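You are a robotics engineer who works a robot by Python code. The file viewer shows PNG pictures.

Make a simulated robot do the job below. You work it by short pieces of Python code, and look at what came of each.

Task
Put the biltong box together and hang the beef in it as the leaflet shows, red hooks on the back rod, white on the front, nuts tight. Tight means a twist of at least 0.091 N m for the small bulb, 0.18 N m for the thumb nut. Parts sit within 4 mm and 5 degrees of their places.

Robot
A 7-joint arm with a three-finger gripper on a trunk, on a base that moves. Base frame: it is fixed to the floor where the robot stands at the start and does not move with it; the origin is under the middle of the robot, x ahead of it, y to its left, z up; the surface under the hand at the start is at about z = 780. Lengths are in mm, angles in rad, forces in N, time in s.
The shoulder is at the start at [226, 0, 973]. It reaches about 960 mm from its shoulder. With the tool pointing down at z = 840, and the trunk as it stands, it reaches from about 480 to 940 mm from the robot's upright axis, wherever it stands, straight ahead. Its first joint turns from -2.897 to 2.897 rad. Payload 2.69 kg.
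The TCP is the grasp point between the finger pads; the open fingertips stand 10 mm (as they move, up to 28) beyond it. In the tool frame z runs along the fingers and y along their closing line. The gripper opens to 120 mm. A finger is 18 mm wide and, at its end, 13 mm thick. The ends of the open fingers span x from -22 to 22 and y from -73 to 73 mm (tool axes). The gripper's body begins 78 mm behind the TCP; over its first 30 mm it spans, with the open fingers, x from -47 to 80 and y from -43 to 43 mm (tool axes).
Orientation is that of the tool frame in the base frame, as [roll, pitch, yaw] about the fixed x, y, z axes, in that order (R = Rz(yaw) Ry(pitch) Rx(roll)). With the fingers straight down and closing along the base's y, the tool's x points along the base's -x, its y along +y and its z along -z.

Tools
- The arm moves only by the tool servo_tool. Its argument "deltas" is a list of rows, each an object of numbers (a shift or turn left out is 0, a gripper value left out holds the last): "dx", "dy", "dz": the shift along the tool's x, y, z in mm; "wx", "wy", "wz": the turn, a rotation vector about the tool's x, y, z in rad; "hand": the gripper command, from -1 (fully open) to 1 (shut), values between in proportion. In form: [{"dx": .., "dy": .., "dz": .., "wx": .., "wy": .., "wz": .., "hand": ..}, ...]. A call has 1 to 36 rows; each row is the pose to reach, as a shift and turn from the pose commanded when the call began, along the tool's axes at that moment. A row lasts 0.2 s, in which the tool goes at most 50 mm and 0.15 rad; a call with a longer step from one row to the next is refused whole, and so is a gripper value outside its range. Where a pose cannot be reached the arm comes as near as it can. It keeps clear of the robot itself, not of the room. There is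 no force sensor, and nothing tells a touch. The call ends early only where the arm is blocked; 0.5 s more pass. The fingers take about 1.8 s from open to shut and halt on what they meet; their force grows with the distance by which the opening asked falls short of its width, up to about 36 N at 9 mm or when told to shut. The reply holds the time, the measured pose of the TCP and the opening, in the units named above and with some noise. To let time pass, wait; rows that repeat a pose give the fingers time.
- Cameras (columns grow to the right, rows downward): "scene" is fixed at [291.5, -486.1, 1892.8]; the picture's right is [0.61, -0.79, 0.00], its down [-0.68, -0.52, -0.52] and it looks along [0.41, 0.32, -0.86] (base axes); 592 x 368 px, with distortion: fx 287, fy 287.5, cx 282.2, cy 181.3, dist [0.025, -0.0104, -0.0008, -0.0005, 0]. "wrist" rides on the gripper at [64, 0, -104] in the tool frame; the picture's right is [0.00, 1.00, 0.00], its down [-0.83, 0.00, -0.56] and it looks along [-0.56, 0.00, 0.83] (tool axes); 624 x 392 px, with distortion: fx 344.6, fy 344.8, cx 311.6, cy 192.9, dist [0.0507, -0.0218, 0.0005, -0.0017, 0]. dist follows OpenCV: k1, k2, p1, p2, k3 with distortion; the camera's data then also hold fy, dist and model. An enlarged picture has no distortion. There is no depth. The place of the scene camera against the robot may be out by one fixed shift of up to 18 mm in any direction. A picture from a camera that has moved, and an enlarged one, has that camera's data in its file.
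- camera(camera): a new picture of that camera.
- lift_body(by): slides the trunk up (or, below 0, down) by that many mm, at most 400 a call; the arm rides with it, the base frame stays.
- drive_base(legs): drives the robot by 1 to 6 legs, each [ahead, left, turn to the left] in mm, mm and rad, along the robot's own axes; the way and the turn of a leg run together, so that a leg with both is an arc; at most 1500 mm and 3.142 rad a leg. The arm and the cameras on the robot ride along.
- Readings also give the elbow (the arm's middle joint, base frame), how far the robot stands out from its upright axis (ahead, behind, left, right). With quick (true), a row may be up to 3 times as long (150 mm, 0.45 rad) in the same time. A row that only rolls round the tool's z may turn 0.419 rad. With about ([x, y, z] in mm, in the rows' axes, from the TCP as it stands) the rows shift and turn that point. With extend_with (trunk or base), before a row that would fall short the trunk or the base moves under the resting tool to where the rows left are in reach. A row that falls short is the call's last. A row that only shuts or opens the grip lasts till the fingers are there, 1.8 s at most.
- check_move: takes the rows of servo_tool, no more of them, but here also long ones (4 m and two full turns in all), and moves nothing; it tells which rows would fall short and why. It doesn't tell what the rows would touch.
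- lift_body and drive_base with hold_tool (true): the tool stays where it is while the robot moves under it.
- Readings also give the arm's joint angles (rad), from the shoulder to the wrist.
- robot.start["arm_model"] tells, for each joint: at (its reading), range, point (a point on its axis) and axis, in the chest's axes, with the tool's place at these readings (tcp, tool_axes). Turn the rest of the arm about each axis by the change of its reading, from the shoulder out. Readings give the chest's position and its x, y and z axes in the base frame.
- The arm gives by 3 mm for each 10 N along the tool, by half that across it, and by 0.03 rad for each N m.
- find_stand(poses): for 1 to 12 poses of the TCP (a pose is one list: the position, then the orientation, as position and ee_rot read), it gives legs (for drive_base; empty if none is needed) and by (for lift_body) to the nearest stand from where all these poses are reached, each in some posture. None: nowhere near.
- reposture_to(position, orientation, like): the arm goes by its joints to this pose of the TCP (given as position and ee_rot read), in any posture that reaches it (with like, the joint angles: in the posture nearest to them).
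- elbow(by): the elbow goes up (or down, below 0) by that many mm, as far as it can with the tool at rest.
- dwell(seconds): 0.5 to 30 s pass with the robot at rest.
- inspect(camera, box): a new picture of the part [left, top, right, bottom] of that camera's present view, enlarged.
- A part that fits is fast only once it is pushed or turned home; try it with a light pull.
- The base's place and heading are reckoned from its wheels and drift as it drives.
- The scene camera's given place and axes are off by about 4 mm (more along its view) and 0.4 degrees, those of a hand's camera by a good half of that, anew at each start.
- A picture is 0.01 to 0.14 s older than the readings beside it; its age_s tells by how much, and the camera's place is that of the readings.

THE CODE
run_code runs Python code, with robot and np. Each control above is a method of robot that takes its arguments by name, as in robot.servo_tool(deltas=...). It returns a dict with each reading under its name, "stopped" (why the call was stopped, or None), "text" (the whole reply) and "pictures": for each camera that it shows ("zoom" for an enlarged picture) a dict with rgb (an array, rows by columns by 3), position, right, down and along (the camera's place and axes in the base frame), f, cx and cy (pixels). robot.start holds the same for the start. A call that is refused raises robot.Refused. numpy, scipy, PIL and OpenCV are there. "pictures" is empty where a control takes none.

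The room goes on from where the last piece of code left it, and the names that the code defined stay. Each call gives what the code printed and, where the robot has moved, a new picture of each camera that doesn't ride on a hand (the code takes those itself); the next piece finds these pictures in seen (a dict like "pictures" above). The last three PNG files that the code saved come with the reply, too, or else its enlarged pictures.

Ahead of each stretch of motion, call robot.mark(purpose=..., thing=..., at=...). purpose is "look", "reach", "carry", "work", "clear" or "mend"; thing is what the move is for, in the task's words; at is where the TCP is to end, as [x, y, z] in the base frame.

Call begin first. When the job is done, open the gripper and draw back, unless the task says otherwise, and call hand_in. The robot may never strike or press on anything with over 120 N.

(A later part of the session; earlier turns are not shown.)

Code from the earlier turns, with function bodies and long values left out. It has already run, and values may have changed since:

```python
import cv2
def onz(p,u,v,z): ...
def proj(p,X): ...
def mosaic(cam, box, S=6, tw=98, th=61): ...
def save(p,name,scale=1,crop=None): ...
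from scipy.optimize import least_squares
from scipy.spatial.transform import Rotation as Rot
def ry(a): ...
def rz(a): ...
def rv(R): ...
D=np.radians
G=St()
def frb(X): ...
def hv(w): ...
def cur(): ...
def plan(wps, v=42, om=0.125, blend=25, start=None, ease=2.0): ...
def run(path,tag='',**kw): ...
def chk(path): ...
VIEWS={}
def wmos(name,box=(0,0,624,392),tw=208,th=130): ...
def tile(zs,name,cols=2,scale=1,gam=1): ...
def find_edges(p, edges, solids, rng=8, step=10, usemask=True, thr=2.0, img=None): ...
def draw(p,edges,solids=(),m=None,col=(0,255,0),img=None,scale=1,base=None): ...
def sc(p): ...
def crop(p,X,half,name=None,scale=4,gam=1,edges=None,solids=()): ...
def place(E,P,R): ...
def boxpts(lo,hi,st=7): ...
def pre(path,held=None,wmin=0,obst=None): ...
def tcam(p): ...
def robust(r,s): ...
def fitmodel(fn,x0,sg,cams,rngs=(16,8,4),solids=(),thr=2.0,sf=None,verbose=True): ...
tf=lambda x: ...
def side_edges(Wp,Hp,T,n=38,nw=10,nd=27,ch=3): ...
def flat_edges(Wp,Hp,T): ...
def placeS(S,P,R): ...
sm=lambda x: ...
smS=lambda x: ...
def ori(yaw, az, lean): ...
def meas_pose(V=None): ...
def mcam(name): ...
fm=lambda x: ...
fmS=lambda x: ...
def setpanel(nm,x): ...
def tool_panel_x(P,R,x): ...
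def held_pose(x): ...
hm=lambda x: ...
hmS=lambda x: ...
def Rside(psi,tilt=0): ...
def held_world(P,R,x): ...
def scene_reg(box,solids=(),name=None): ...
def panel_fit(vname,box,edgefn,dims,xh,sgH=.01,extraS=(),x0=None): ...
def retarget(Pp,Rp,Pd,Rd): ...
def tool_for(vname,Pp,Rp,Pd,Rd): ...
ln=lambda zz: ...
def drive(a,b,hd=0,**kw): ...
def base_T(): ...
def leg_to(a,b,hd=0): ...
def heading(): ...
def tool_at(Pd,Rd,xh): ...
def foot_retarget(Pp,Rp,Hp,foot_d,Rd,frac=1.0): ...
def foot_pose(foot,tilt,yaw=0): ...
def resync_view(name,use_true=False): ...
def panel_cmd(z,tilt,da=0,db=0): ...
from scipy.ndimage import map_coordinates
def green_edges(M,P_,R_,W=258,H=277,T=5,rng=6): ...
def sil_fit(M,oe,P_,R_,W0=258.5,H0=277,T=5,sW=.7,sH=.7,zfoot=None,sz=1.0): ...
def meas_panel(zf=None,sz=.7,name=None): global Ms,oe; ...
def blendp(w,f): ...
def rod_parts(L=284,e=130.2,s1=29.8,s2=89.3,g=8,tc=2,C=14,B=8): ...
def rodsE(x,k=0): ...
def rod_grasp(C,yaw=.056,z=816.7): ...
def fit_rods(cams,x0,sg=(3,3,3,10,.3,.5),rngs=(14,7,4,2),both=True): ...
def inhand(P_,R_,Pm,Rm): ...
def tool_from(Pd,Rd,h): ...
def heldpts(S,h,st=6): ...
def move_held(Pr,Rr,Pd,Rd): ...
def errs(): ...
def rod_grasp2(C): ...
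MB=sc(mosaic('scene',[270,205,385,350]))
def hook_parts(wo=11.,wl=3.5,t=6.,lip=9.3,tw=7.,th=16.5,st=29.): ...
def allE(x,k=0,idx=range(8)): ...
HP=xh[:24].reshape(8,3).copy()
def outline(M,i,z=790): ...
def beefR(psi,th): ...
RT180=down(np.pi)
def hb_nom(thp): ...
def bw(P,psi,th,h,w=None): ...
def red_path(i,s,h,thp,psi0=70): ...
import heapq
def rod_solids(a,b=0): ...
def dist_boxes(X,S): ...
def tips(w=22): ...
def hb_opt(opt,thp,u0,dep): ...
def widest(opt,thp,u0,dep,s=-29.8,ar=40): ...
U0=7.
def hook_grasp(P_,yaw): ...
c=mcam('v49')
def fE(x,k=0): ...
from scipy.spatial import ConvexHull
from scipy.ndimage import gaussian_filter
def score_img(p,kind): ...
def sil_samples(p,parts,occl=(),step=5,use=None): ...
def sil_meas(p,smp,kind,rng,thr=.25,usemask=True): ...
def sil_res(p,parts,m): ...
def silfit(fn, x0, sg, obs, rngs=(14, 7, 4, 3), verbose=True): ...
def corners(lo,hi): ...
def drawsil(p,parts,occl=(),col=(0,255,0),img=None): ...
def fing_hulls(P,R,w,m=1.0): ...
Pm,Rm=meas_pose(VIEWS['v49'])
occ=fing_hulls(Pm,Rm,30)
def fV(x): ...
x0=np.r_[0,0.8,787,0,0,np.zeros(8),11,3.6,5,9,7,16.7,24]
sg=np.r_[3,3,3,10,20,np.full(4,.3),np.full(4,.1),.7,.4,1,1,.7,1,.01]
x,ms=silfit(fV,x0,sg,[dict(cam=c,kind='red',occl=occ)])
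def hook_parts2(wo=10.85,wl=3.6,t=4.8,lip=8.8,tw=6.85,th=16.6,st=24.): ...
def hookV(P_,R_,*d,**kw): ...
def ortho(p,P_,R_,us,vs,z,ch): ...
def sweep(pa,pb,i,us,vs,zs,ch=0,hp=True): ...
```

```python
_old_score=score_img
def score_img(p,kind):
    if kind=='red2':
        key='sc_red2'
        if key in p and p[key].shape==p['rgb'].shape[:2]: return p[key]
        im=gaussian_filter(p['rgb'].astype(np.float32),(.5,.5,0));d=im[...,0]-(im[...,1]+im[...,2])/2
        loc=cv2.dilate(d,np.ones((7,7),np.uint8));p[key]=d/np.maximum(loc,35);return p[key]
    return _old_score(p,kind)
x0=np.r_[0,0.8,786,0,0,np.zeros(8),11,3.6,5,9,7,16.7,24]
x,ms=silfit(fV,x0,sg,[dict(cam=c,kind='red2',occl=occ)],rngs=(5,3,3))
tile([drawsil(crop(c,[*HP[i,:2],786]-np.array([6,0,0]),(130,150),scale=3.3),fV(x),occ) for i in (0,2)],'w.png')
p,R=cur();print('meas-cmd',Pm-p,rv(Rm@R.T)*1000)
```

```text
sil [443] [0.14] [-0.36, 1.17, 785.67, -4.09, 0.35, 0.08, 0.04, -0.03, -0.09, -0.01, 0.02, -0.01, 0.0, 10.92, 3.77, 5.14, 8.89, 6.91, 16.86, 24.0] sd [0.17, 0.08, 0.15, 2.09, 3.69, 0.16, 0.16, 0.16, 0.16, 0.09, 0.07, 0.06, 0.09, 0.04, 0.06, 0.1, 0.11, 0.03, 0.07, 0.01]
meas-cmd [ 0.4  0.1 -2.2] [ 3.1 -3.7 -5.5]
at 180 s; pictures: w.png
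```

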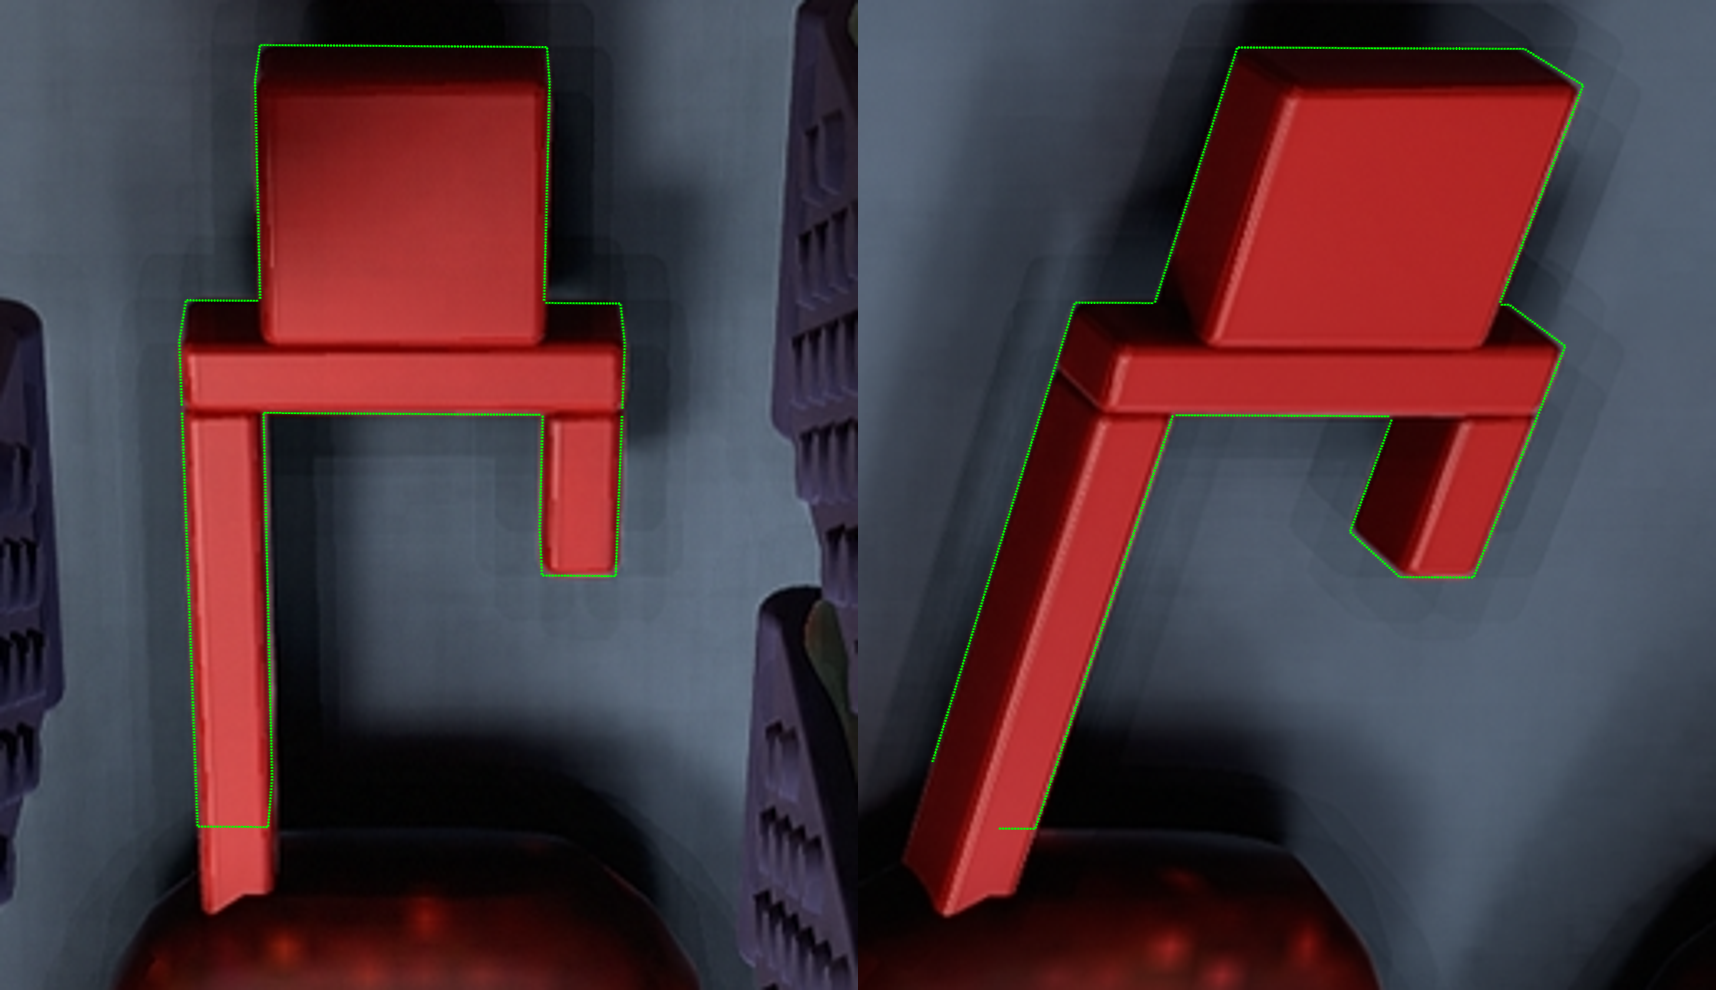

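```python
HD=dict(wo=10.92,wl=3.77,t=5.14,lip=8.89,tw=6.91,th=16.86,st=24.)
def fing_hulls(P,R,w,m=1.0):
    out=[]
    for x0_,x1_,sy in [(-9,9,-1),(-22,-4,1),(4,22,1)]:
        y0_,y1_=sorted([sy*(w/2+.1),sy*(w/2+13+m)]);out.append(corners([x0_-m*.5,y0_,-16],[x1_+m*.5,y1_,28.5])@R.T+P)
        k=corners([x0_-m-1,sy*(w/2+3),-33],[x1_+m+1,sy*(w/2+21),-14]);b=corners([x0_-m,sy*21,-80],[x1_+m,sy*44,-72]);out.append(np.vstack([k,b])@R.T+P)
    return out
def hook_in_hand(name,h0,kind='red2',sg=(3,3,3,20,20,20),rngs=(16,8,4,3),w=None,show=True,st=24.,extra=None):
    V=VIEWS[name];ct=tcam(V);occ=fing_hulls(np.zeros(3),np.eye(3),G.w if w is None else w)
    pz=lambda x:(h0[0]+x[:3],h0[1]@Rot.from_rotvec(x[3:6]/1000).as_matrix())
    fn=lambda x:hookV(*pz(x),**{**HD,'st':st})
    x,ms=silfit(fn,np.zeros(6),sg,[dict(cam=ct,kind=kind,occl=occ,step=4)],rngs=rngs)
    h=pz(x);print(' in hand',np.round(h[0],2).tolist())
    if show: save(drawsil(crop(ct,h[0]+h[1]@[-8,0,0],(190,190),scale=2.6),fn(x),occ),'w.png')
    return h
DEP=22.7
Ph0=np.array([HP[0,0]-.28,HP[0,1]+1.16,785.67]);yh=HP[0,2]-.004
g,Rg=hook_grasp(Ph0,yh);p,R=cur();g=g-(Pm-p)*.8;Rg=rz(.003)@Rg;print(g)
path=plan([(g,Rg)],v=14)
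r=chk(path)
if 'every row' in r['text']:
    run(path,'down');V=wmos('v50')
    hb0=inhand(np.zeros(3),np.eye(3),np.array([U0,0,DEP]),RT180)
    hm=hook_in_hand('v50',hb0);Pm,Rm=meas_pose(V);print('hook world',Pm+Rm@hm[0],'meas-cmd',Pm-cur()[0])
```

```text
[-211.6 -184.6  810.1]
check: every row is in reach
down t=181.2 tcp(box) [-210.8 -186.   810. ] err [ 0.8 -1.4 -0.2] rerr(mrad) [ 1.3 -4.1 -4.3] w=29.9 q=[0.23, 1.74, 1.7, 1.51, 1.4, 1.46, -1.64] E [-193.  175. 1081.] chestz 1030 stop=None
sil [219] [0.25] [-0.47, -0.09, -0.07, 10.12, 5.09, 3.3] sd [0.14, 0.02, 0.25, 8.26, 12.44, 1.78]
 in hand [-7.47, -0.09, 22.63]
hook world [-218.  -184.3  787. ] meas-cmd [ 0.9 -0.4 -0.5]
at 181 s; pictures: scene, w.png
```

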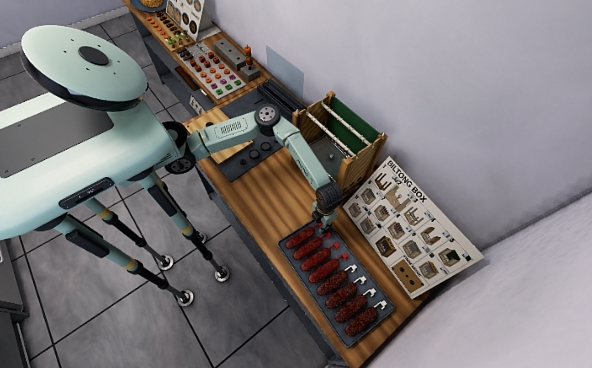

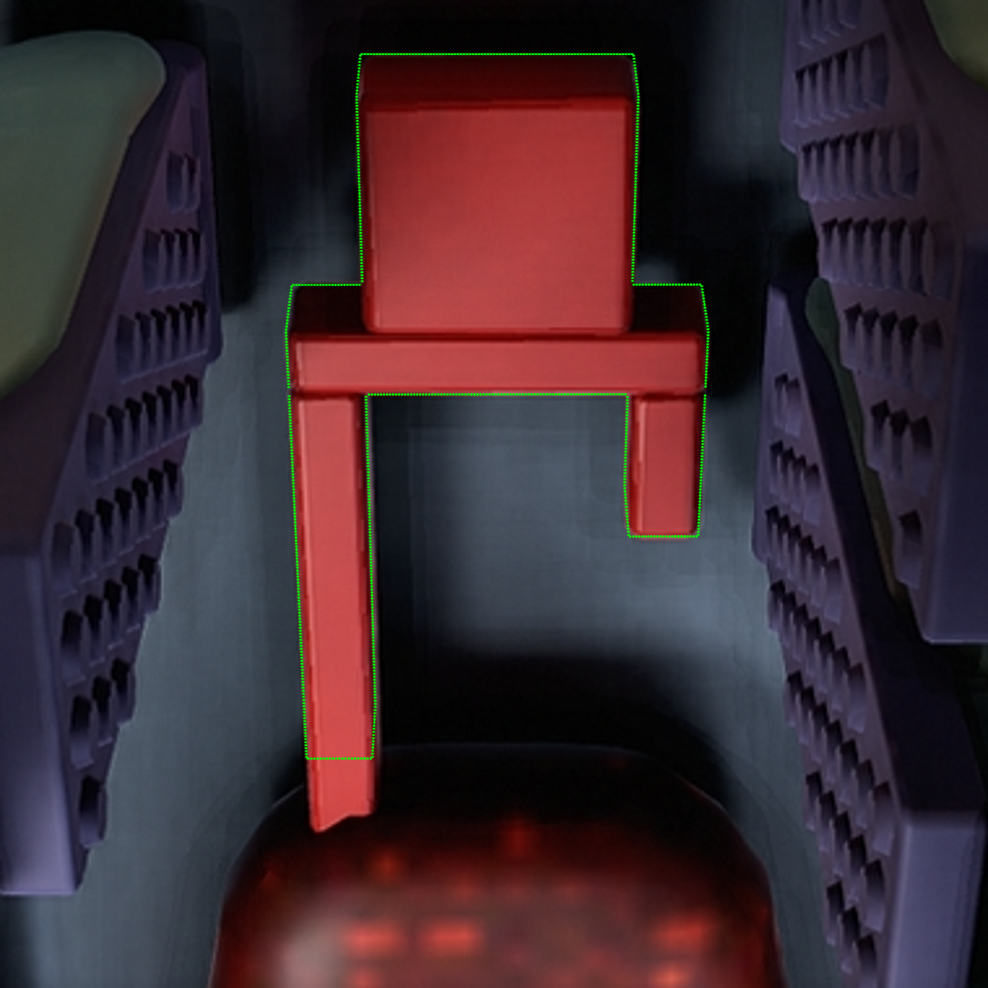

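```python
ct=tcam(VIEWS['v50']);q=crop(ct,hm[0]+hm[1]@[-8,0,0],(190,190),scale=2.6)
for nm,uv in [('single near',(203,48)),('single far',(220,358)),('pairM near',(770,283)),('pairM far',(752,555)),('pairT far',(782,148))]:
    print(nm,[np.round(onz(q,*uv,z),1).tolist() for z in (27,28)])
print(hv(21.2),hv(30),hv(0))
```

```text
single near [[8.8, -15.2, 27.0], [8.4, -15.3, 28.0]]
single far [[-9.3, -15.3, 27.0], [-9.9, -15.4, 28.0]]
pairM near [[-4.5, 14.7, 27.0], [-5.0, 14.8, 28.0]]
pairM far [[-22.1, 14.7, 27.0], [-22.7, 14.8, 28.0]]
pairT far [[3.5, 14.8, 27.0], [3.0, 14.9, 28.0]]
0.6466666666666667 0.5 1.0
at 181 s; pictures: none, as the robot has not moved
```

```python
PIVT=np.array([-6.7,0,22.6])
def arc_pose(p0,R0,th,lean):
    # p0,R0: tool at the grasp; pivot point rises on an arc about the meat's tail; wrist leans toward the tab side
    piv=p0+R0@PIVT;u=R0[:,0].copy();u[2]=0;u/=np.linalg.norm(u);L=158
    pv=piv+u*(-L*(1-np.cos(D(th)))-5*D(th))+np.array([0,0,L*np.sin(D(th))])
    R=Rot.from_rotvec(np.cross([0,0,1],u)*D(lean)).as_matrix()@R0;return pv-R@PIVT,R
pg,Rg=cur();WL=21.2
path=[(pg,Rg,hv(WL))]
pa=plan([arc_pose(pg,Rg,t,t*.25) for t in (4,8,12,16)],v=12,blend=3);pa=[(a_,b_,hv(WL)) for a_,b_,_ in pa]
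r=chk(path+pa)
if 'every row' in r['text']:
    run(path,'pinch');robot.mark(purpose='carry',thing='beef with red hook',at=frb([40,-75,1075]).tolist())
    run(pa,'raise');V=wmos('v51')
    h1=(hm[0],hm[1]@ry(-D(20)))
    hm1=hook_in_hand('v51',h1,sg=(2,2,2,20,150,20))
    Ms=sc(mosaic('scene',[270,190,360,260]));save(Ms,'s.png',1.5)
```

```text
check: every row is in reach
pinch t=181.8 tcp(box) [-210.9 -186.1  810. ] err [ 0.7 -1.5 -0.2] rerr(mrad) [ 1.3 -4.1 -4.3] w=22.1 q=[0.23, 1.74, 1.7, 1.51, 1.4, 1.46, -1.64] E [-193.  175. 1081.] chestz 1030 stop=None
raise t=183.3 tcp(box) [-216.3 -184.8  851.8] err [ 1.2 -0.6 -1.4] rerr(mrad) [ 3.1 -7.1  2.5] w=22.1 q=[0.23, 1.78, 1.63, 1.47, 1.3, 1.53, -1.61] E [-194.  176. 1094.] chestz 1030 stop=None
sil [149] [0.18] [-0.8, -0.18, 0.23, -20.8, -20.98, -0.82] sd [0.27, 0.03, 0.45, 6.96, 7.68, 2.01]
 in hand [-8.27, -0.27, 22.86]
at 183 s; pictures: scene, w.png, s.png
```

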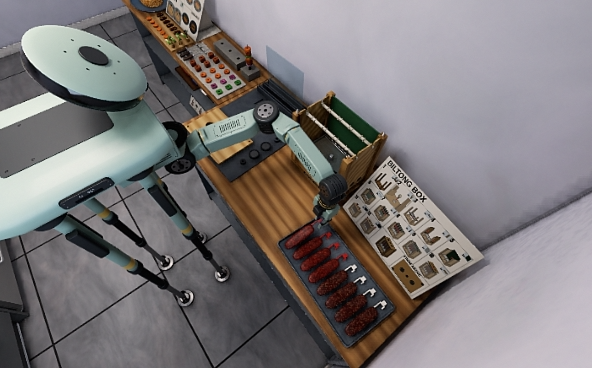

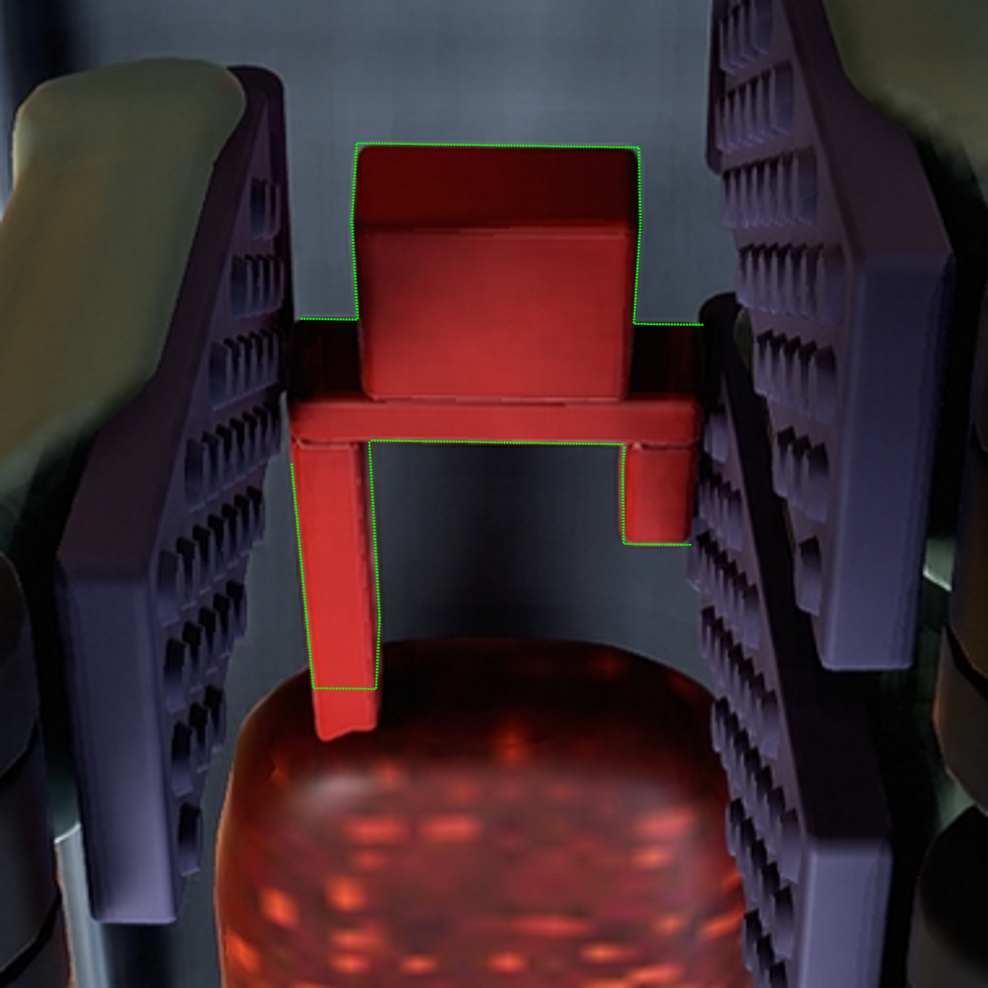

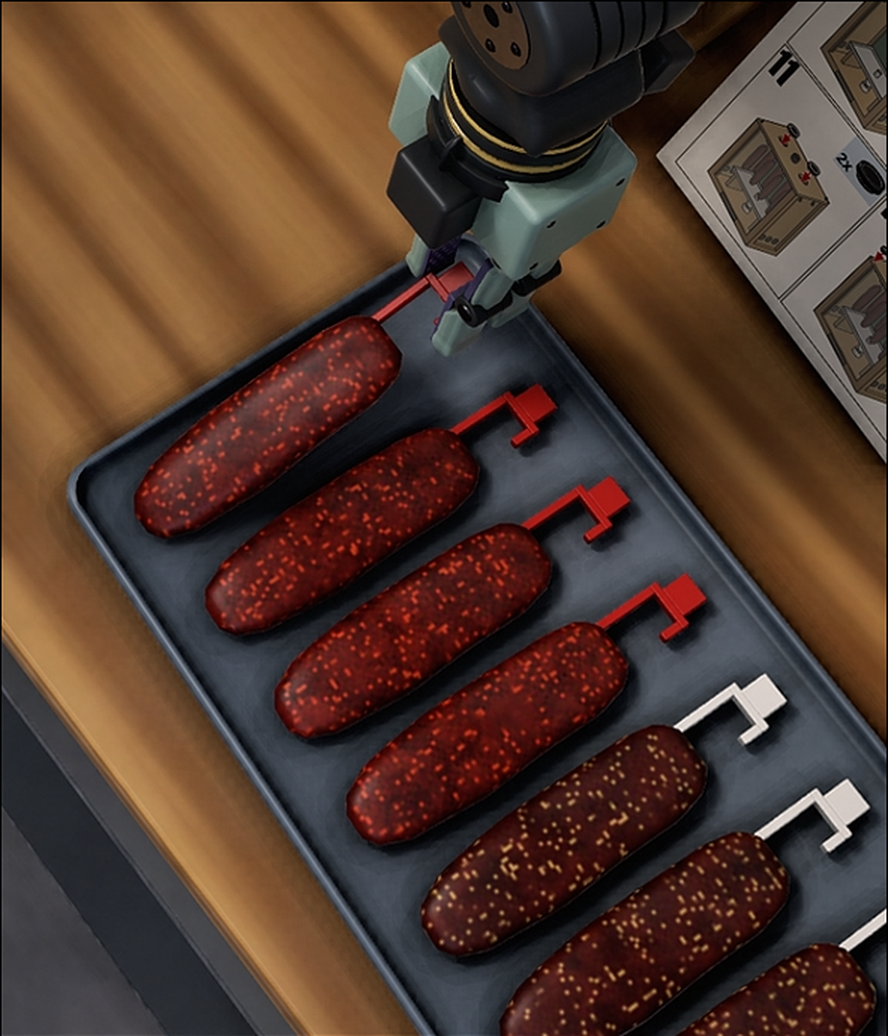

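```python
pa=plan([arc_pose(pg,Rg,t,t*.25) for t in (20,24,28,33)],v=14,blend=3);pa=[(a_,b_,hv(WL)) for a_,b_,_ in pa]
r=pre(pa)
if 'every row' in r['text']:
    run(pa,'raise');V=wmos('v52')
    h1=(hm1[0],hm[1]@ry(-D(42.5)))
    hm2=hook_in_hand('v52',h1,sg=(2,2,2,20,100,20))
    print('pivot',np.degrees(rv(hb0[1].T@hm2[1])))
```

```text
sim: rows 6 maxerr 0.0 0.000 forearm axis clear 96 FL row 0 margins [2.63, 0.36, 0.94, 1.1, 1.58, 0.41, 1.39] q [0.23, 1.8, 1.57, 1.45, 1.2, 1.6, -1.61] E [-198.  176. 1108.]
clear: ['cam/FR 33.8@0', 'fing/table 41.6@0', 'wrist/FR 51.5@0', 'cam/sideR 55.6@0', 'body/FR 71.5@0', 'wrist/sideR 74.9@0']
check: every row is in reach
raise t=184.9 tcp(box) [-237.2 -184.   892.8] err [-0.5 -1.3 -2.2] rerr(mrad) [ 4.3 -3.3  2.1] w=22.1 q=[0.23, 1.81, 1.57, 1.44, 1.19, 1.6, -1.61] E [-197.  176. 1107.] chestz 1030 stop=None
sil [112] [0.19] [-1.49, 0.12, 0.16, -6.22, 33.36, 8.42] sd [0.39, 0.04, 0.64, 7.33, 5.8, 2.39]
 in hand [-9.76, -0.15, 23.02]
pivot [  0.1 -40.3   0.3]
at 185 s; pictures: scene, w.png
```

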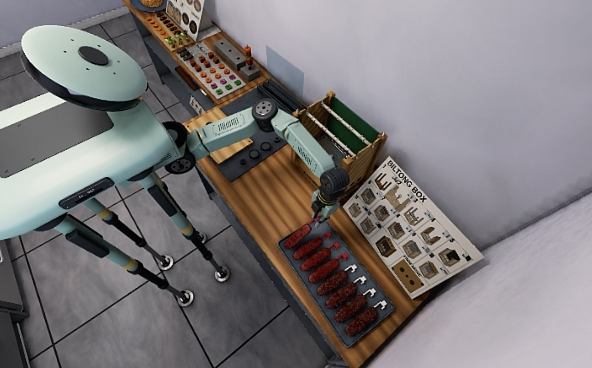

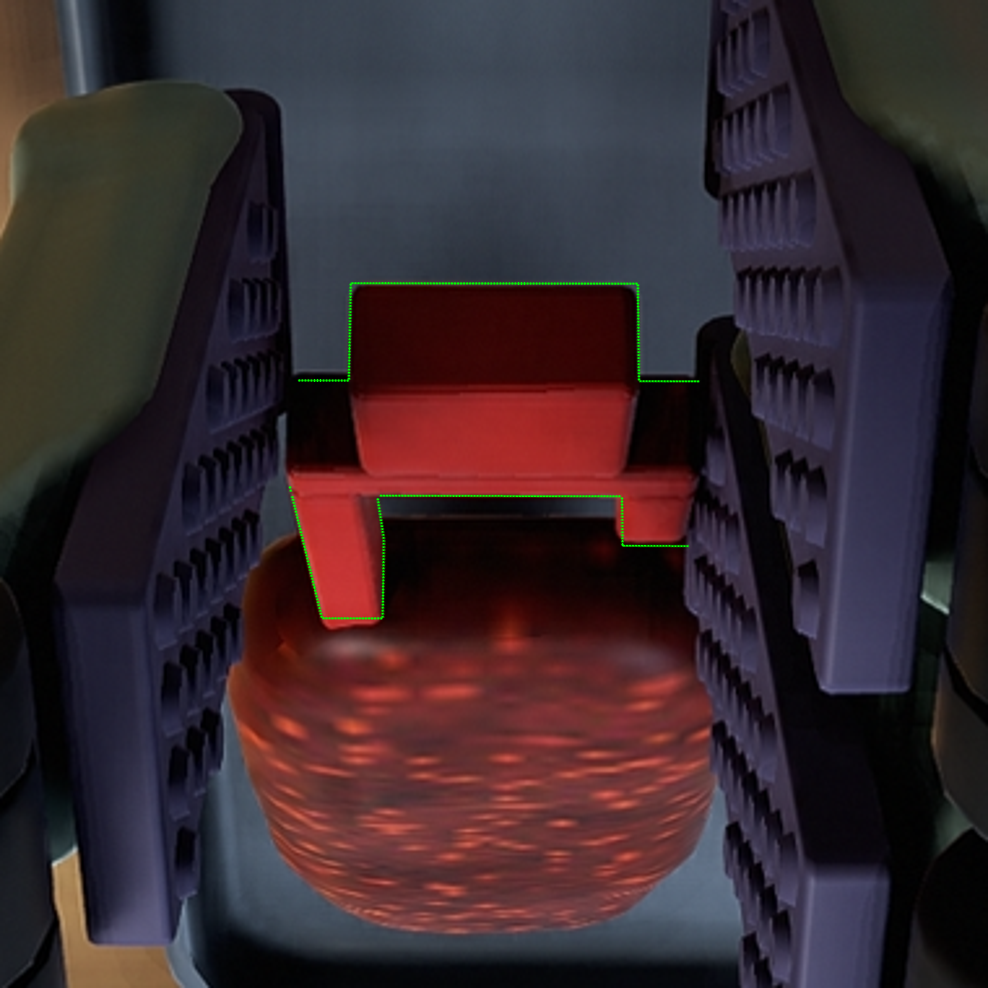

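```python
pa=plan([arc_pose(pg,Rg,t,t*.25) for t in (37,41)],v=12,blend=3);pa=[(a_,b_,hv(WL)) for a_,b_,_ in pa]
pa+=[pa[-1],(pa[-1][0],pa[-1][1],1.0)]
r=pre(pa)
if 'every row' in r['text']:
    run(pa,'raise+shut');V=wmos('v53')
    h1=(hm2[0]+[-.7,0,.3],hb0[1]@ry(-D(50)))
    hm3=hook_in_hand('v53',h1,sg=(2,2,2,20,100,20))
    print('pivot',np.degrees(rv(hb0[1].T@hm3[1])))
```

```text
sim: rows 6 maxerr 0.1 0.000 forearm axis clear 99 FL row 0 margins [2.63, 0.35, 1.0, 1.12, 1.67, 0.38, 1.38] q [0.23, 1.82, 1.54, 1.45, 1.15, 1.62, -1.62] E [-200.  176. 1113.]
clear: ['cam/FR 41.1@0', 'wrist/FR 61.3@0']
check: every row is in reach
raise+shut t=186.7 tcp(box) [-248.6 -182.4  911.8] err [ 1.3 -0.6 -0.5] rerr(mrad) [-0.8 -4.9  3.8] w=22.1 q=[0.23, 1.82, 1.54, 1.45, 1.15, 1.62, -1.63] E [-198.  177. 1111.] chestz 1030 stop=None
sil [87] [0.66] [0.2, 0.02, 0.07, -2.62, -10.22, 6.14] sd [0.53, 0.08, 0.91, 6.45, 3.87, 4.42]
 in hand [-10.26, -0.13, 23.38]
pivot [ -0.3 -50.6   0.3]
at 187 s; pictures: scene, w.png
```

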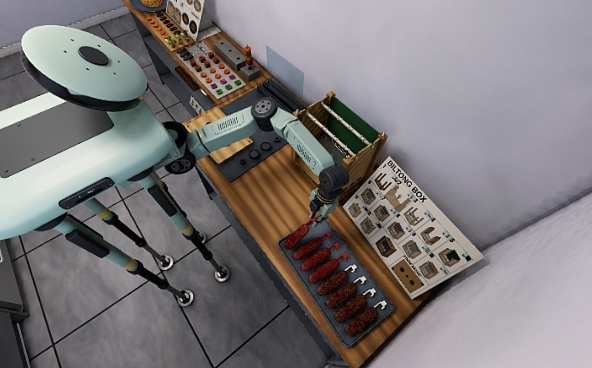

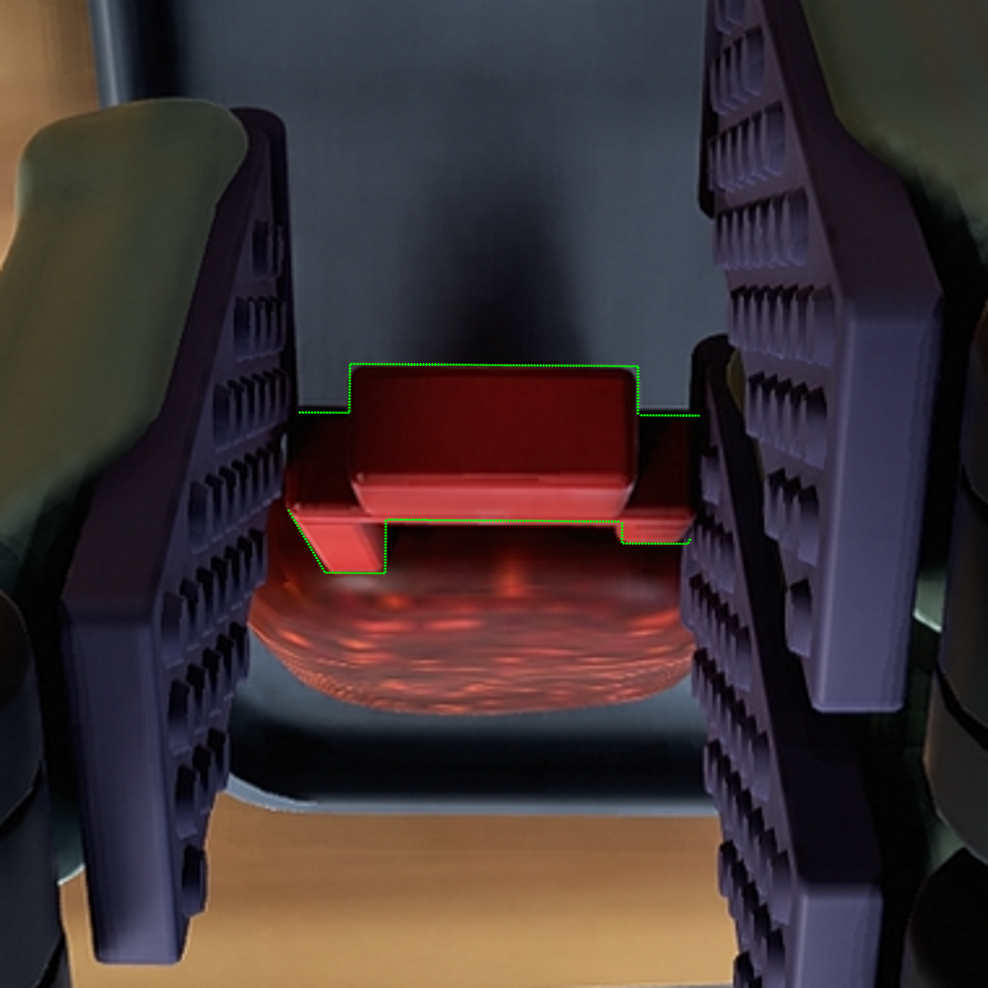

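```python
def meatV(hw=20.1,ht=6.7,ex=.8,u1=-27,u2=-163.3,tp=.5):
    out=[];us=[0,3,6,11,18,33,53,73,93,105,113,121,128,134,136.3];ws=np.array([8.5,12,14.9,17.4,18.9,20,20.3,20.3,20.1,19.2,18.1,16.2,13.4,7.5,4])/20.3
    t=np.linspace(0,2*np.pi,20,endpoint=False);c_,s_=np.cos(t),np.sin(t)
    for u,w_ in zip(us,ws): out.append(np.c_[np.full(20,u1+(u2-u1)*u/136.3),hw*w_*np.sign(c_)*abs(c_)**ex,ht*w_**tp*np.sign(s_)*abs(s_)**ex])
    return np.vstack(out)
_old2=score_img
def score_img(p,kind):
    if kind=='meat':
        key='sc_meat2'
        if key in p and p[key].shape==p['rgb'].shape[:2]: return p[key]
        im=gaussian_filter(p['rgb'].astype(np.float32),(.8,.8,0));p[key]=np.clip((im[...,0]-1.25*im[...,1]-.25*im[...,2])/(im.sum(2)+20)*4,-.35,.25)/.6;return p[key]
    return _old2(p,kind)
Ms53=sc(mosaic('scene',[270,190,360,260]));Pm,Rm=meas_pose(VIEWS['v53'])
hs={'v50':hm,'v51':hm1,'v52':hm2,'v53':hm3}
for v,h_ in hs.items():
    ct=tcam(VIEWS[v]);occ=fing_hulls(np.zeros(3),np.eye(3),30 if v=='v50' else 22)+hookV(*h_,**HD)
    fn=lambda x:[meatV(ht=x[2])@(h_[1]@ry(x[0]/1000)@rz(x[1]/1000)).T+h_[0]]
    x,ms=silfit(fn,[0,0,6.7],[30,30,.01],[dict(cam=ct,kind='meat',occl=occ)],rngs=(10,5,3))
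    print(v,np.degrees(rv(hb0[1].T@h_[1]@ry(x[0]/1000)@rz(x[1]/1000))).round(2))
Pb,Rb=Pm+Rm@hm3[0],Rm@hm3[1];print(Pb,np.degrees(rv(rz(-yh)@Rb)))
fn2=lambda x:[meatV()@(Rb@ry(x[0]/1000)@rz(x[1]/1000)).T+Pb+Rb@[x[2],x[3],0]]
x2,ms=silfit(fn2,[0,0,0,0],[30,30,1,1],[dict(cam=Ms53,kind='meat',occl=fing_hulls(Pm,Rm,22),step=3)],rngs=(6,3,2))
print('lowest',fn2(x2)[0][:,2].min(),fn(x)[0].dot(Rm.T)[:,2].min()+Pm[2])
tile([drawsil(crop(ct,hm3[0]+hm3[1]@[-30,0,0],(150,150),scale=2.6),fn(x),occ),drawsil(crop(Ms53,Pb+Rb@[-80,0,0],130,scale=3),fn2(x2))],'w.png')
```

```text
sil [162] [1.4] [-12.28, -3.36, 6.7] sd [1.63, 0.45, 0.01]
v50 [ 0.6 -0.4 -0. ]
sil [102] [1.33] [3.08, -7.82, 6.7] sd [0.83, 0.71, 0.01]
v51 [ -0.5 -20.7  -0.6]
sil [47] [0.84] [-27.73, -15.73, 6.7] sd [0.87, 1.23, 0.01]
v52 [  0.4 -41.9  -0.6]
sil [28] [0.65] [-21.17, -23.31, 6.7] sd [0.87, 3.33, 0.01]
v53 [  0.3 -51.8  -1. ]
[-262.8 -181.4  890.1] [ -0.1 -40.6   0.7]
sil [104] [0.74] [-18.5, -5.32, 0.25, -0.55] sd [9.29, 5.44, 0.65, 0.44]
lowest 779.4672445009085 778.9894955024166
at 187 s; pictures: w.png
```

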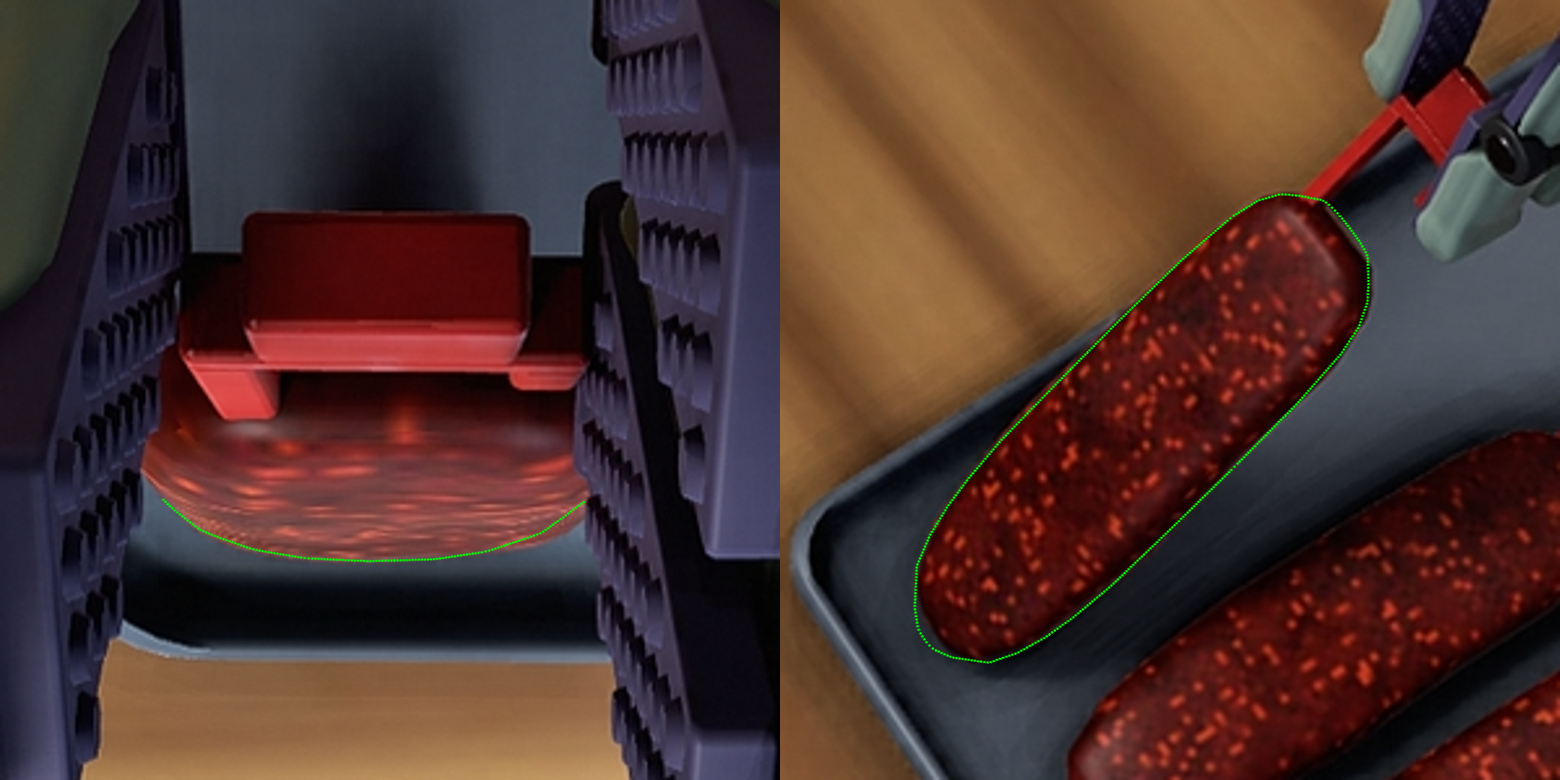

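```python
def densemeat():
    M_=meatV().reshape(15,20,3);out=[]
    for a_,b_ in zip(M_[:-1],M_[1:]):
        n=max(1,int(abs(a_[0,0]-b_[0,0])/3));out+=[a_+(b_-a_)*k/n for k in range(n)]
    out+=[M_[-1],M_[0]*[1,.6,.6],M_[0]*[1,.3,.1]];return np.vstack(out)
MEAT=densemeat();HOOKP=np.vstack([boxpts(s[0],s[1],1.8) for s in hook_parts2(**{**HD,'st':28})]);BEEFP=np.vstack([MEAT,HOOKP])
hB=(hm3[0].copy(),hb0[1]@ry(-D(51.4))@rz(-.005))
def thread_grid(h,s=-29.8,ar=40,extra=()):
    T=(tips()-h[0])@h[1];X0=np.vstack([T,BEEFP[BEEFP[:,0]>-75]])
    S=[q for q in rod_solids(ar) if q[0][1]<s+45 and q[1][1]>s-45]+[([84.5,-129,800],[89.5,129,1077.6])]+list(extra)
    Z=np.r_[np.arange(1066,1082,1.),1084,1087,1091,1096,1102,1110];A=np.arange(ar,ar+28,2.);PS=np.arange(0,91,10.)
    C=np.zeros((len(Z),len(A),len(PS)))
    for k,ps in enumerate(PS):
        Xr=X0@beefR(ps,90).T
        for j,a in enumerate(A):
            Xa=Xr+[a,s,0];Xa=Xa[(Xa[:,0]<ar+16)&(Xa[:,0]>ar-16)|(Xa[:,0]>75)]
            for i,z in enumerate(Z):
                Y=Xa+[0,0,z];Y=Y[(Y[:,2]<1090)&((Y[:,2]>1038)&(Y[:,2]<1070)|(Y[:,0]>75))];C[i,j,k]=min(9,dist_boxes(Y,S)) if len(Y) else 9
    done={};pq=[(0,(len(Z)-1,j,7),None) for j in range(len(A))]
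    while pq:
        c_,u,par=heapq.heappop(pq)
        if u in done: continue
        done[u]=par
        if u[1]==0 and u[2]==0: break
        for d in np.ndindex(3,3,3):
            v=(u[0]+d[0]-1,u[1]+d[1]-1,u[2]+d[2]-1)
            if all(0<=v[t]<C.shape[t] for t in range(3)) and v not in done and C[v]>.2: heapq.heappush(pq,(c_+np.linalg.norm(np.array(d)-1)*(.05+(3/C[v])**4),v,u))
    P_=[]
    while u: P_.append((int(Z[u[0]]),int(A[u[1]]),int(PS[u[2]]),round(float(C[u]),1)));u=done[u]
    print(P_[::-1]);return C,Z,A,PS
C,Z,A,PS=thread_grid(hB)
for k in (0,2,4,6):
    print('psi',PS[k],'a',A.astype(int).tolist())
    for i in range(2,15,1): print(int(Z[i]),' '.join('%4.1f'%v for v in C[i,:,k]))
```

```text
[(1110, 64, 70, 7.9), (1102, 64, 80, 9.0), (1096, 64, 80, 9.0), (1091, 64, 80, 9.0), (1087, 64, 80, 9.0), (1084, 64, 80, 9.0), (1081, 62, 80, 9.0), (1080, 62, 80, 8.7), (1079, 62, 80, 8.0), (1078, 60, 80, 7.5), (1077, 60, 80, 7.7), (1076, 58, 70, 5.0), (1076, 58, 60, 3.9), (1076, 58, 50, 2.8), (1075, 56, 40, 2.5), (1075, 56, 30, 2.1), (1074, 54, 20, 2.8), (1073, 52, 10, 3.1), (1073, 50, 10, 3.0), (1073, 48, 10, 2.9), (1073, 46, 10, 2.9), (1072, 44, 10, 3.4), (1072, 42, 10, 3.6), (1072, 40, 0, 3.2)]
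psi 0.0 a [40, 42, 44, 46, 48, 50, 52, 54, 56, 58, 60, 62, 64, 66]
1068  3.2  1.7  0.7 -0.4 -0.7 -0.8 -0.8 -0.8 -0.8 -0.8 -0.7 -1.4 -1.6 -1.8
1069  3.2  2.5  0.7 -0.4 -0.4 -0.4 -0.4 -0.4 -0.4 -0.4 -0.4 -1.4 -1.6 -1.8
1070  3.2  2.7  0.7  0.1  0.1  0.1  0.1  0.1  0.1  0.1  0.1 -1.4 -1.6 -1.8
1071  3.2  2.8  1.1  0.9  0.9  0.9  0.9  0.9  0.9  0.9  0.6 -1.4 -1.6 -1.8
1072  3.2  2.9  1.3  1.1  1.1  1.1  1.1  1.1  1.1  1.1  0.6 -1.4 -1.6 -1.8
1073  3.2  3.2  2.0  1.9  1.9  1.9  1.9  1.9  1.9  1.9  0.6 -1.4 -1.6 -1.8
1074  2.7  2.7  2.7  2.8  2.8  2.8  2.8  2.8  2.8  2.6  0.6 -1.4 -1.6 -1.8
1075  2.1  2.1  2.1  2.1  2.1  2.1  2.1  2.7  3.7  2.6  0.6 -1.4 -1.6 -1.8
1076  1.1  1.1  1.1  1.1  1.1  1.1  1.1  2.0  3.7  2.6  0.6 -1.4 -1.6 -1.8
1077  0.1  0.1  0.1  0.1  0.1  0.1  0.1  1.7  3.1  2.6  0.6 -1.4 -1.6 -1.8
1078 -0.9 -0.9 -0.9 -0.9 -0.9 -0.9 -0.3  1.7  2.1  2.6  0.6 -1.4 -1.6 -1.8
1079 -1.9 -1.9 -1.9 -1.9 -1.9 -1.9 -0.3  1.1  1.1  2.5  0.6 -1.4 -1.5 -1.5
1080 -2.9 -2.9 -2.9 -2.9 -2.9 -2.3 -0.3  0.1  0.2  2.2  0.6 -0.5 -0.5 -1.5
psi 20.0 a [40, 42, 44, 46, 48, 50, 52, 54, 56, 58, 60, 62, 64, 66]
1068  1.7  1.1  0.3  0.3  0.3 -0.8 -0.8 -0.8 -0.8 -1.6 -2.5 -2.5 -2.5 -2.5
1069  1.7  1.4  1.0  0.9  0.8  0.2  0.2  0.2 -0.1 -1.6 -2.5 -2.5 -2.4 -2.4
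1070  1.7  1.5  1.2  1.2  1.2  1.2  1.2  1.2  0.4 -1.0 -2.5 -2.5 -2.4 -2.4
1071  1.7  2.1  1.9  1.9  1.9  1.9  1.9  1.9  0.6 -0.8 -2.1 -2.4 -2.4 -2.3
1072  1.7  2.7  2.8  2.8  2.8  2.8  2.8  2.8  1.0 -0.5 -1.9 -2.4 -2.3 -2.3
1073  1.7  2.4  2.4  2.4  2.4  2.4  2.6  3.1  1.5 -0.1 -1.4 -2.3 -2.3 -2.3
1074  1.7  1.9  1.9  1.9  1.9  1.9  2.2  2.8  1.8  0.1 -1.4 -2.3 -2.3 -2.3
1075  1.3  1.3  1.3  1.3  1.3  1.5  1.9  2.6  2.2  0.6 -0.9 -2.3 -2.3 -2.3
1076  1.1  1.1  1.1  1.1  1.1  1.1  1.1  1.6  2.0  0.7 -0.8 -2.0 -2.2 -2.2
1077  0.1  0.1  0.1  0.1  0.1  0.1  0.1  0.8  1.5  1.2 -0.3 -1.8 -1.9 -1.8
1078 -0.9 -0.9 -0.9 -0.9 -0.9 -0.9 -0.1  0.6  1.3  1.7 -0.0 -1.3 -1.8 -1.8
1079 -1.9 -1.9 -1.9 -1.9 -1.9 -1.9 -0.2  0.5  1.0  1.5  0.2 -1.2 -1.5 -1.5
1080 -2.9 -2.9 -2.9 -2.9 -2.9 -2.1 -0.2  0.1  0.5  0.6  0.7 -0.5 -0.5 -0.5
psi 40.0 a [40, 42, 44, 46, 48, 50, 52, 54, 56, 58, 60, 62, 64, 66]
1068 -0.6 -0.6 -0.6 -0.6 -0.6 -0.8 -0.8 -0.8 -1.5 -2.3 -2.3 -2.5 -2.4 -2.4
1069 -0.6 -0.4 -0.4 -0.4 -0.4 -0.4 -0.5 -0.7 -1.0 -1.6 -2.3 -2.5 -2.4 -2.4
1070 -0.6  0.3  0.6  0.6  0.6  0.1 -0.1 -0.7 -0.7 -1.3 -2.3 -2.5 -2.4 -2.4
1071 -0.6  0.3  1.5  1.6  1.3  0.9  0.7 -0.3 -0.3 -0.8 -2.1 -2.3 -2.4 -2.4
1072 -0.6  0.3  1.5  2.5  2.1  1.4  0.9  0.7  0.7 -0.3 -1.3 -2.3 -2.4 -2.4
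1073 -0.6  0.3  1.5  1.6  1.6  1.6  1.7  1.7  1.4 -0.1 -1.3 -2.3 -2.4 -2.4
1074 -0.6  0.3  0.7  0.7  0.7  0.7  1.0  2.1  1.9  0.7 -0.3 -1.5 -2.3 -2.4
1075 -0.6  0.3  0.5  0.5  0.5  0.5  0.8  2.1  2.5  1.0 -0.3 -1.3 -2.3 -2.4
1076 -0.6 -0.2 -0.2 -0.2 -0.2 -0.1  0.8  1.5  1.6  1.8  0.5 -0.8 -2.0 -2.3
1077 -0.6 -0.3 -0.3 -0.3 -0.3 -0.1  0.5  0.5  0.6  2.1  0.7 -0.3 -1.3 -2.3
1078 -0.9 -0.9 -0.9 -0.9 -0.9 -0.9 -0.4 -0.4  0.4  2.0  1.4 -0.0 -1.3 -2.3
1079 -1.9 -1.9 -1.9 -1.9 -1.9 -1.2 -0.4 -0.4  0.4  1.5  1.9  0.7 -0.3 -1.5
1080 -2.9 -2.9 -2.9 -2.9 -2.9 -1.2 -1.2 -0.4  0.4  0.5  1.3  1.0 -0.3 -0.5
psi 60.0 a [40, 42, 44, 46, 48, 50, 52, 54, 56, 58, 60, 62, 64, 66]
1068 -2.6 -1.1 -0.7 -0.8 -1.1 -1.2 -1.2 -1.2 -1.2 -1.0 -1.6 -2.4 -2.4 -2.5
1069 -2.6 -1.1 -0.4 -0.4 -1.1 -1.1 -1.1 -1.1 -1.1 -0.5 -1.6 -2.3 -2.1 -2.5
1070 -2.6 -1.1 -0.3 -0.4 -0.4 -0.4 -0.4 -0.4 -0.4 -0.4 -0.6 -1.8 -2.1 -2.5
1071 -2.6 -1.1 -0.3 -0.4 -0.4 -0.4 -0.4 -0.4 -0.4 -0.4 -0.3 -0.9 -2.1 -2.5
1072 -2.6 -1.1 -0.3  0.6  0.6  0.6  0.6  0.6  0.6  0.6  0.2 -0.9 -1.6 -2.3
1073 -2.6 -1.1 -0.3  0.8  1.5  1.5  1.6  1.6  1.6  1.6  1.1 -0.1 -1.3 -2.2
1074 -2.6 -1.1 -0.3  0.5  0.5  0.5  1.2  2.3  2.6  2.6  1.4  0.4 -0.3 -1.5
1075 -2.6 -1.1 -0.5 -0.5 -0.5 -0.1  1.0  2.2  3.0  3.6  2.2  0.8 -0.2 -0.9
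1076 -2.6 -1.1 -0.6 -0.6 -0.6 -0.1  1.0  1.5  2.2  3.9  3.0  1.8  0.5 -0.8
1077 -2.6 -1.2 -1.2 -1.2 -0.9 -0.1  0.5  0.5  1.7  3.6  3.6  2.3  1.2  0.2
1078 -2.6 -1.4 -1.4 -1.4 -0.9 -0.1  0.1  0.1  1.6  3.2  4.4  3.0  1.7  0.5
1079 -2.6 -1.9 -1.9 -1.9 -1.9 -0.2 -0.2  0.1  1.5  2.5  4.3  3.8  2.5  1.1
1080 -2.9 -2.9 -2.9 -2.9 -1.9 -0.7 -0.7  0.1  0.5  2.1  4.1  4.5  3.2  2.0
at 187 s; pictures: none, as the robot has not moved
```

```python
def meat_angle(name,h,w=22):
    ct=tcam(VIEWS[name]);occ=fing_hulls(np.zeros(3),np.eye(3),w)+hookV(*h,**HD)
    fn=lambda x:[meatV()@(h[1]@ry(x[0]/1000)@rz(x[1]/1000)).T+h[0]]
    x,ms=silfit(fn,[0,0],[40,10],[dict(cam=ct,kind='meat',occl=occ)],rngs=(20,10,5,3));return x
p,R=cur();Pb,Rb=p+R@hB[0],R@hB[1];ps=90+np.degrees(yh)
w1=bw(Pb+[0,0,12],ps,43,hB);w2=bw(Pb+[-3,0,38],ps,52,hB)
path=plan([w1,w2],v=14,om=.06,blend=5);r=chk(path)
if 'every row' in r['text']:
    run(path,'lift');V=wmos('v54',box=(208,0,416,260));h4=hook_in_hand('v54',hB,sg=(.5,.5,.5,10,30,10),rngs=(8,4,3));print(meat_angle('v54',h4),np.degrees(rv(hb0[1].T@h4[1])))
```

```text
check: every row is in reach
lift t=188.3 tcp(box) [-257.  -180.9  951. ] err [ 0.2  0.5 -1.6] rerr(mrad) [3.5 2.2 2.6] w=22.1 q=[0.24, 1.94, 1.53, 1.53, 1.21, 1.63, -1.72] E [-215.  175. 1155.] chestz 1030 stop=None
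sil [87] [0.8] [-0.02, -0.09, 0.04, -2.16, 12.45, 5.59] sd [0.24, 0.08, 0.4, 5.62, 3.08, 4.38]
 in hand [-10.29, -0.22, 23.42]
sil [29] [0.84] [-19.56, -14.01] sd [0.94, 3.31]
[-19.6 -14. ] [ -0.1 -50.7  -0. ]
at 188 s; pictures: scene, w.png
```

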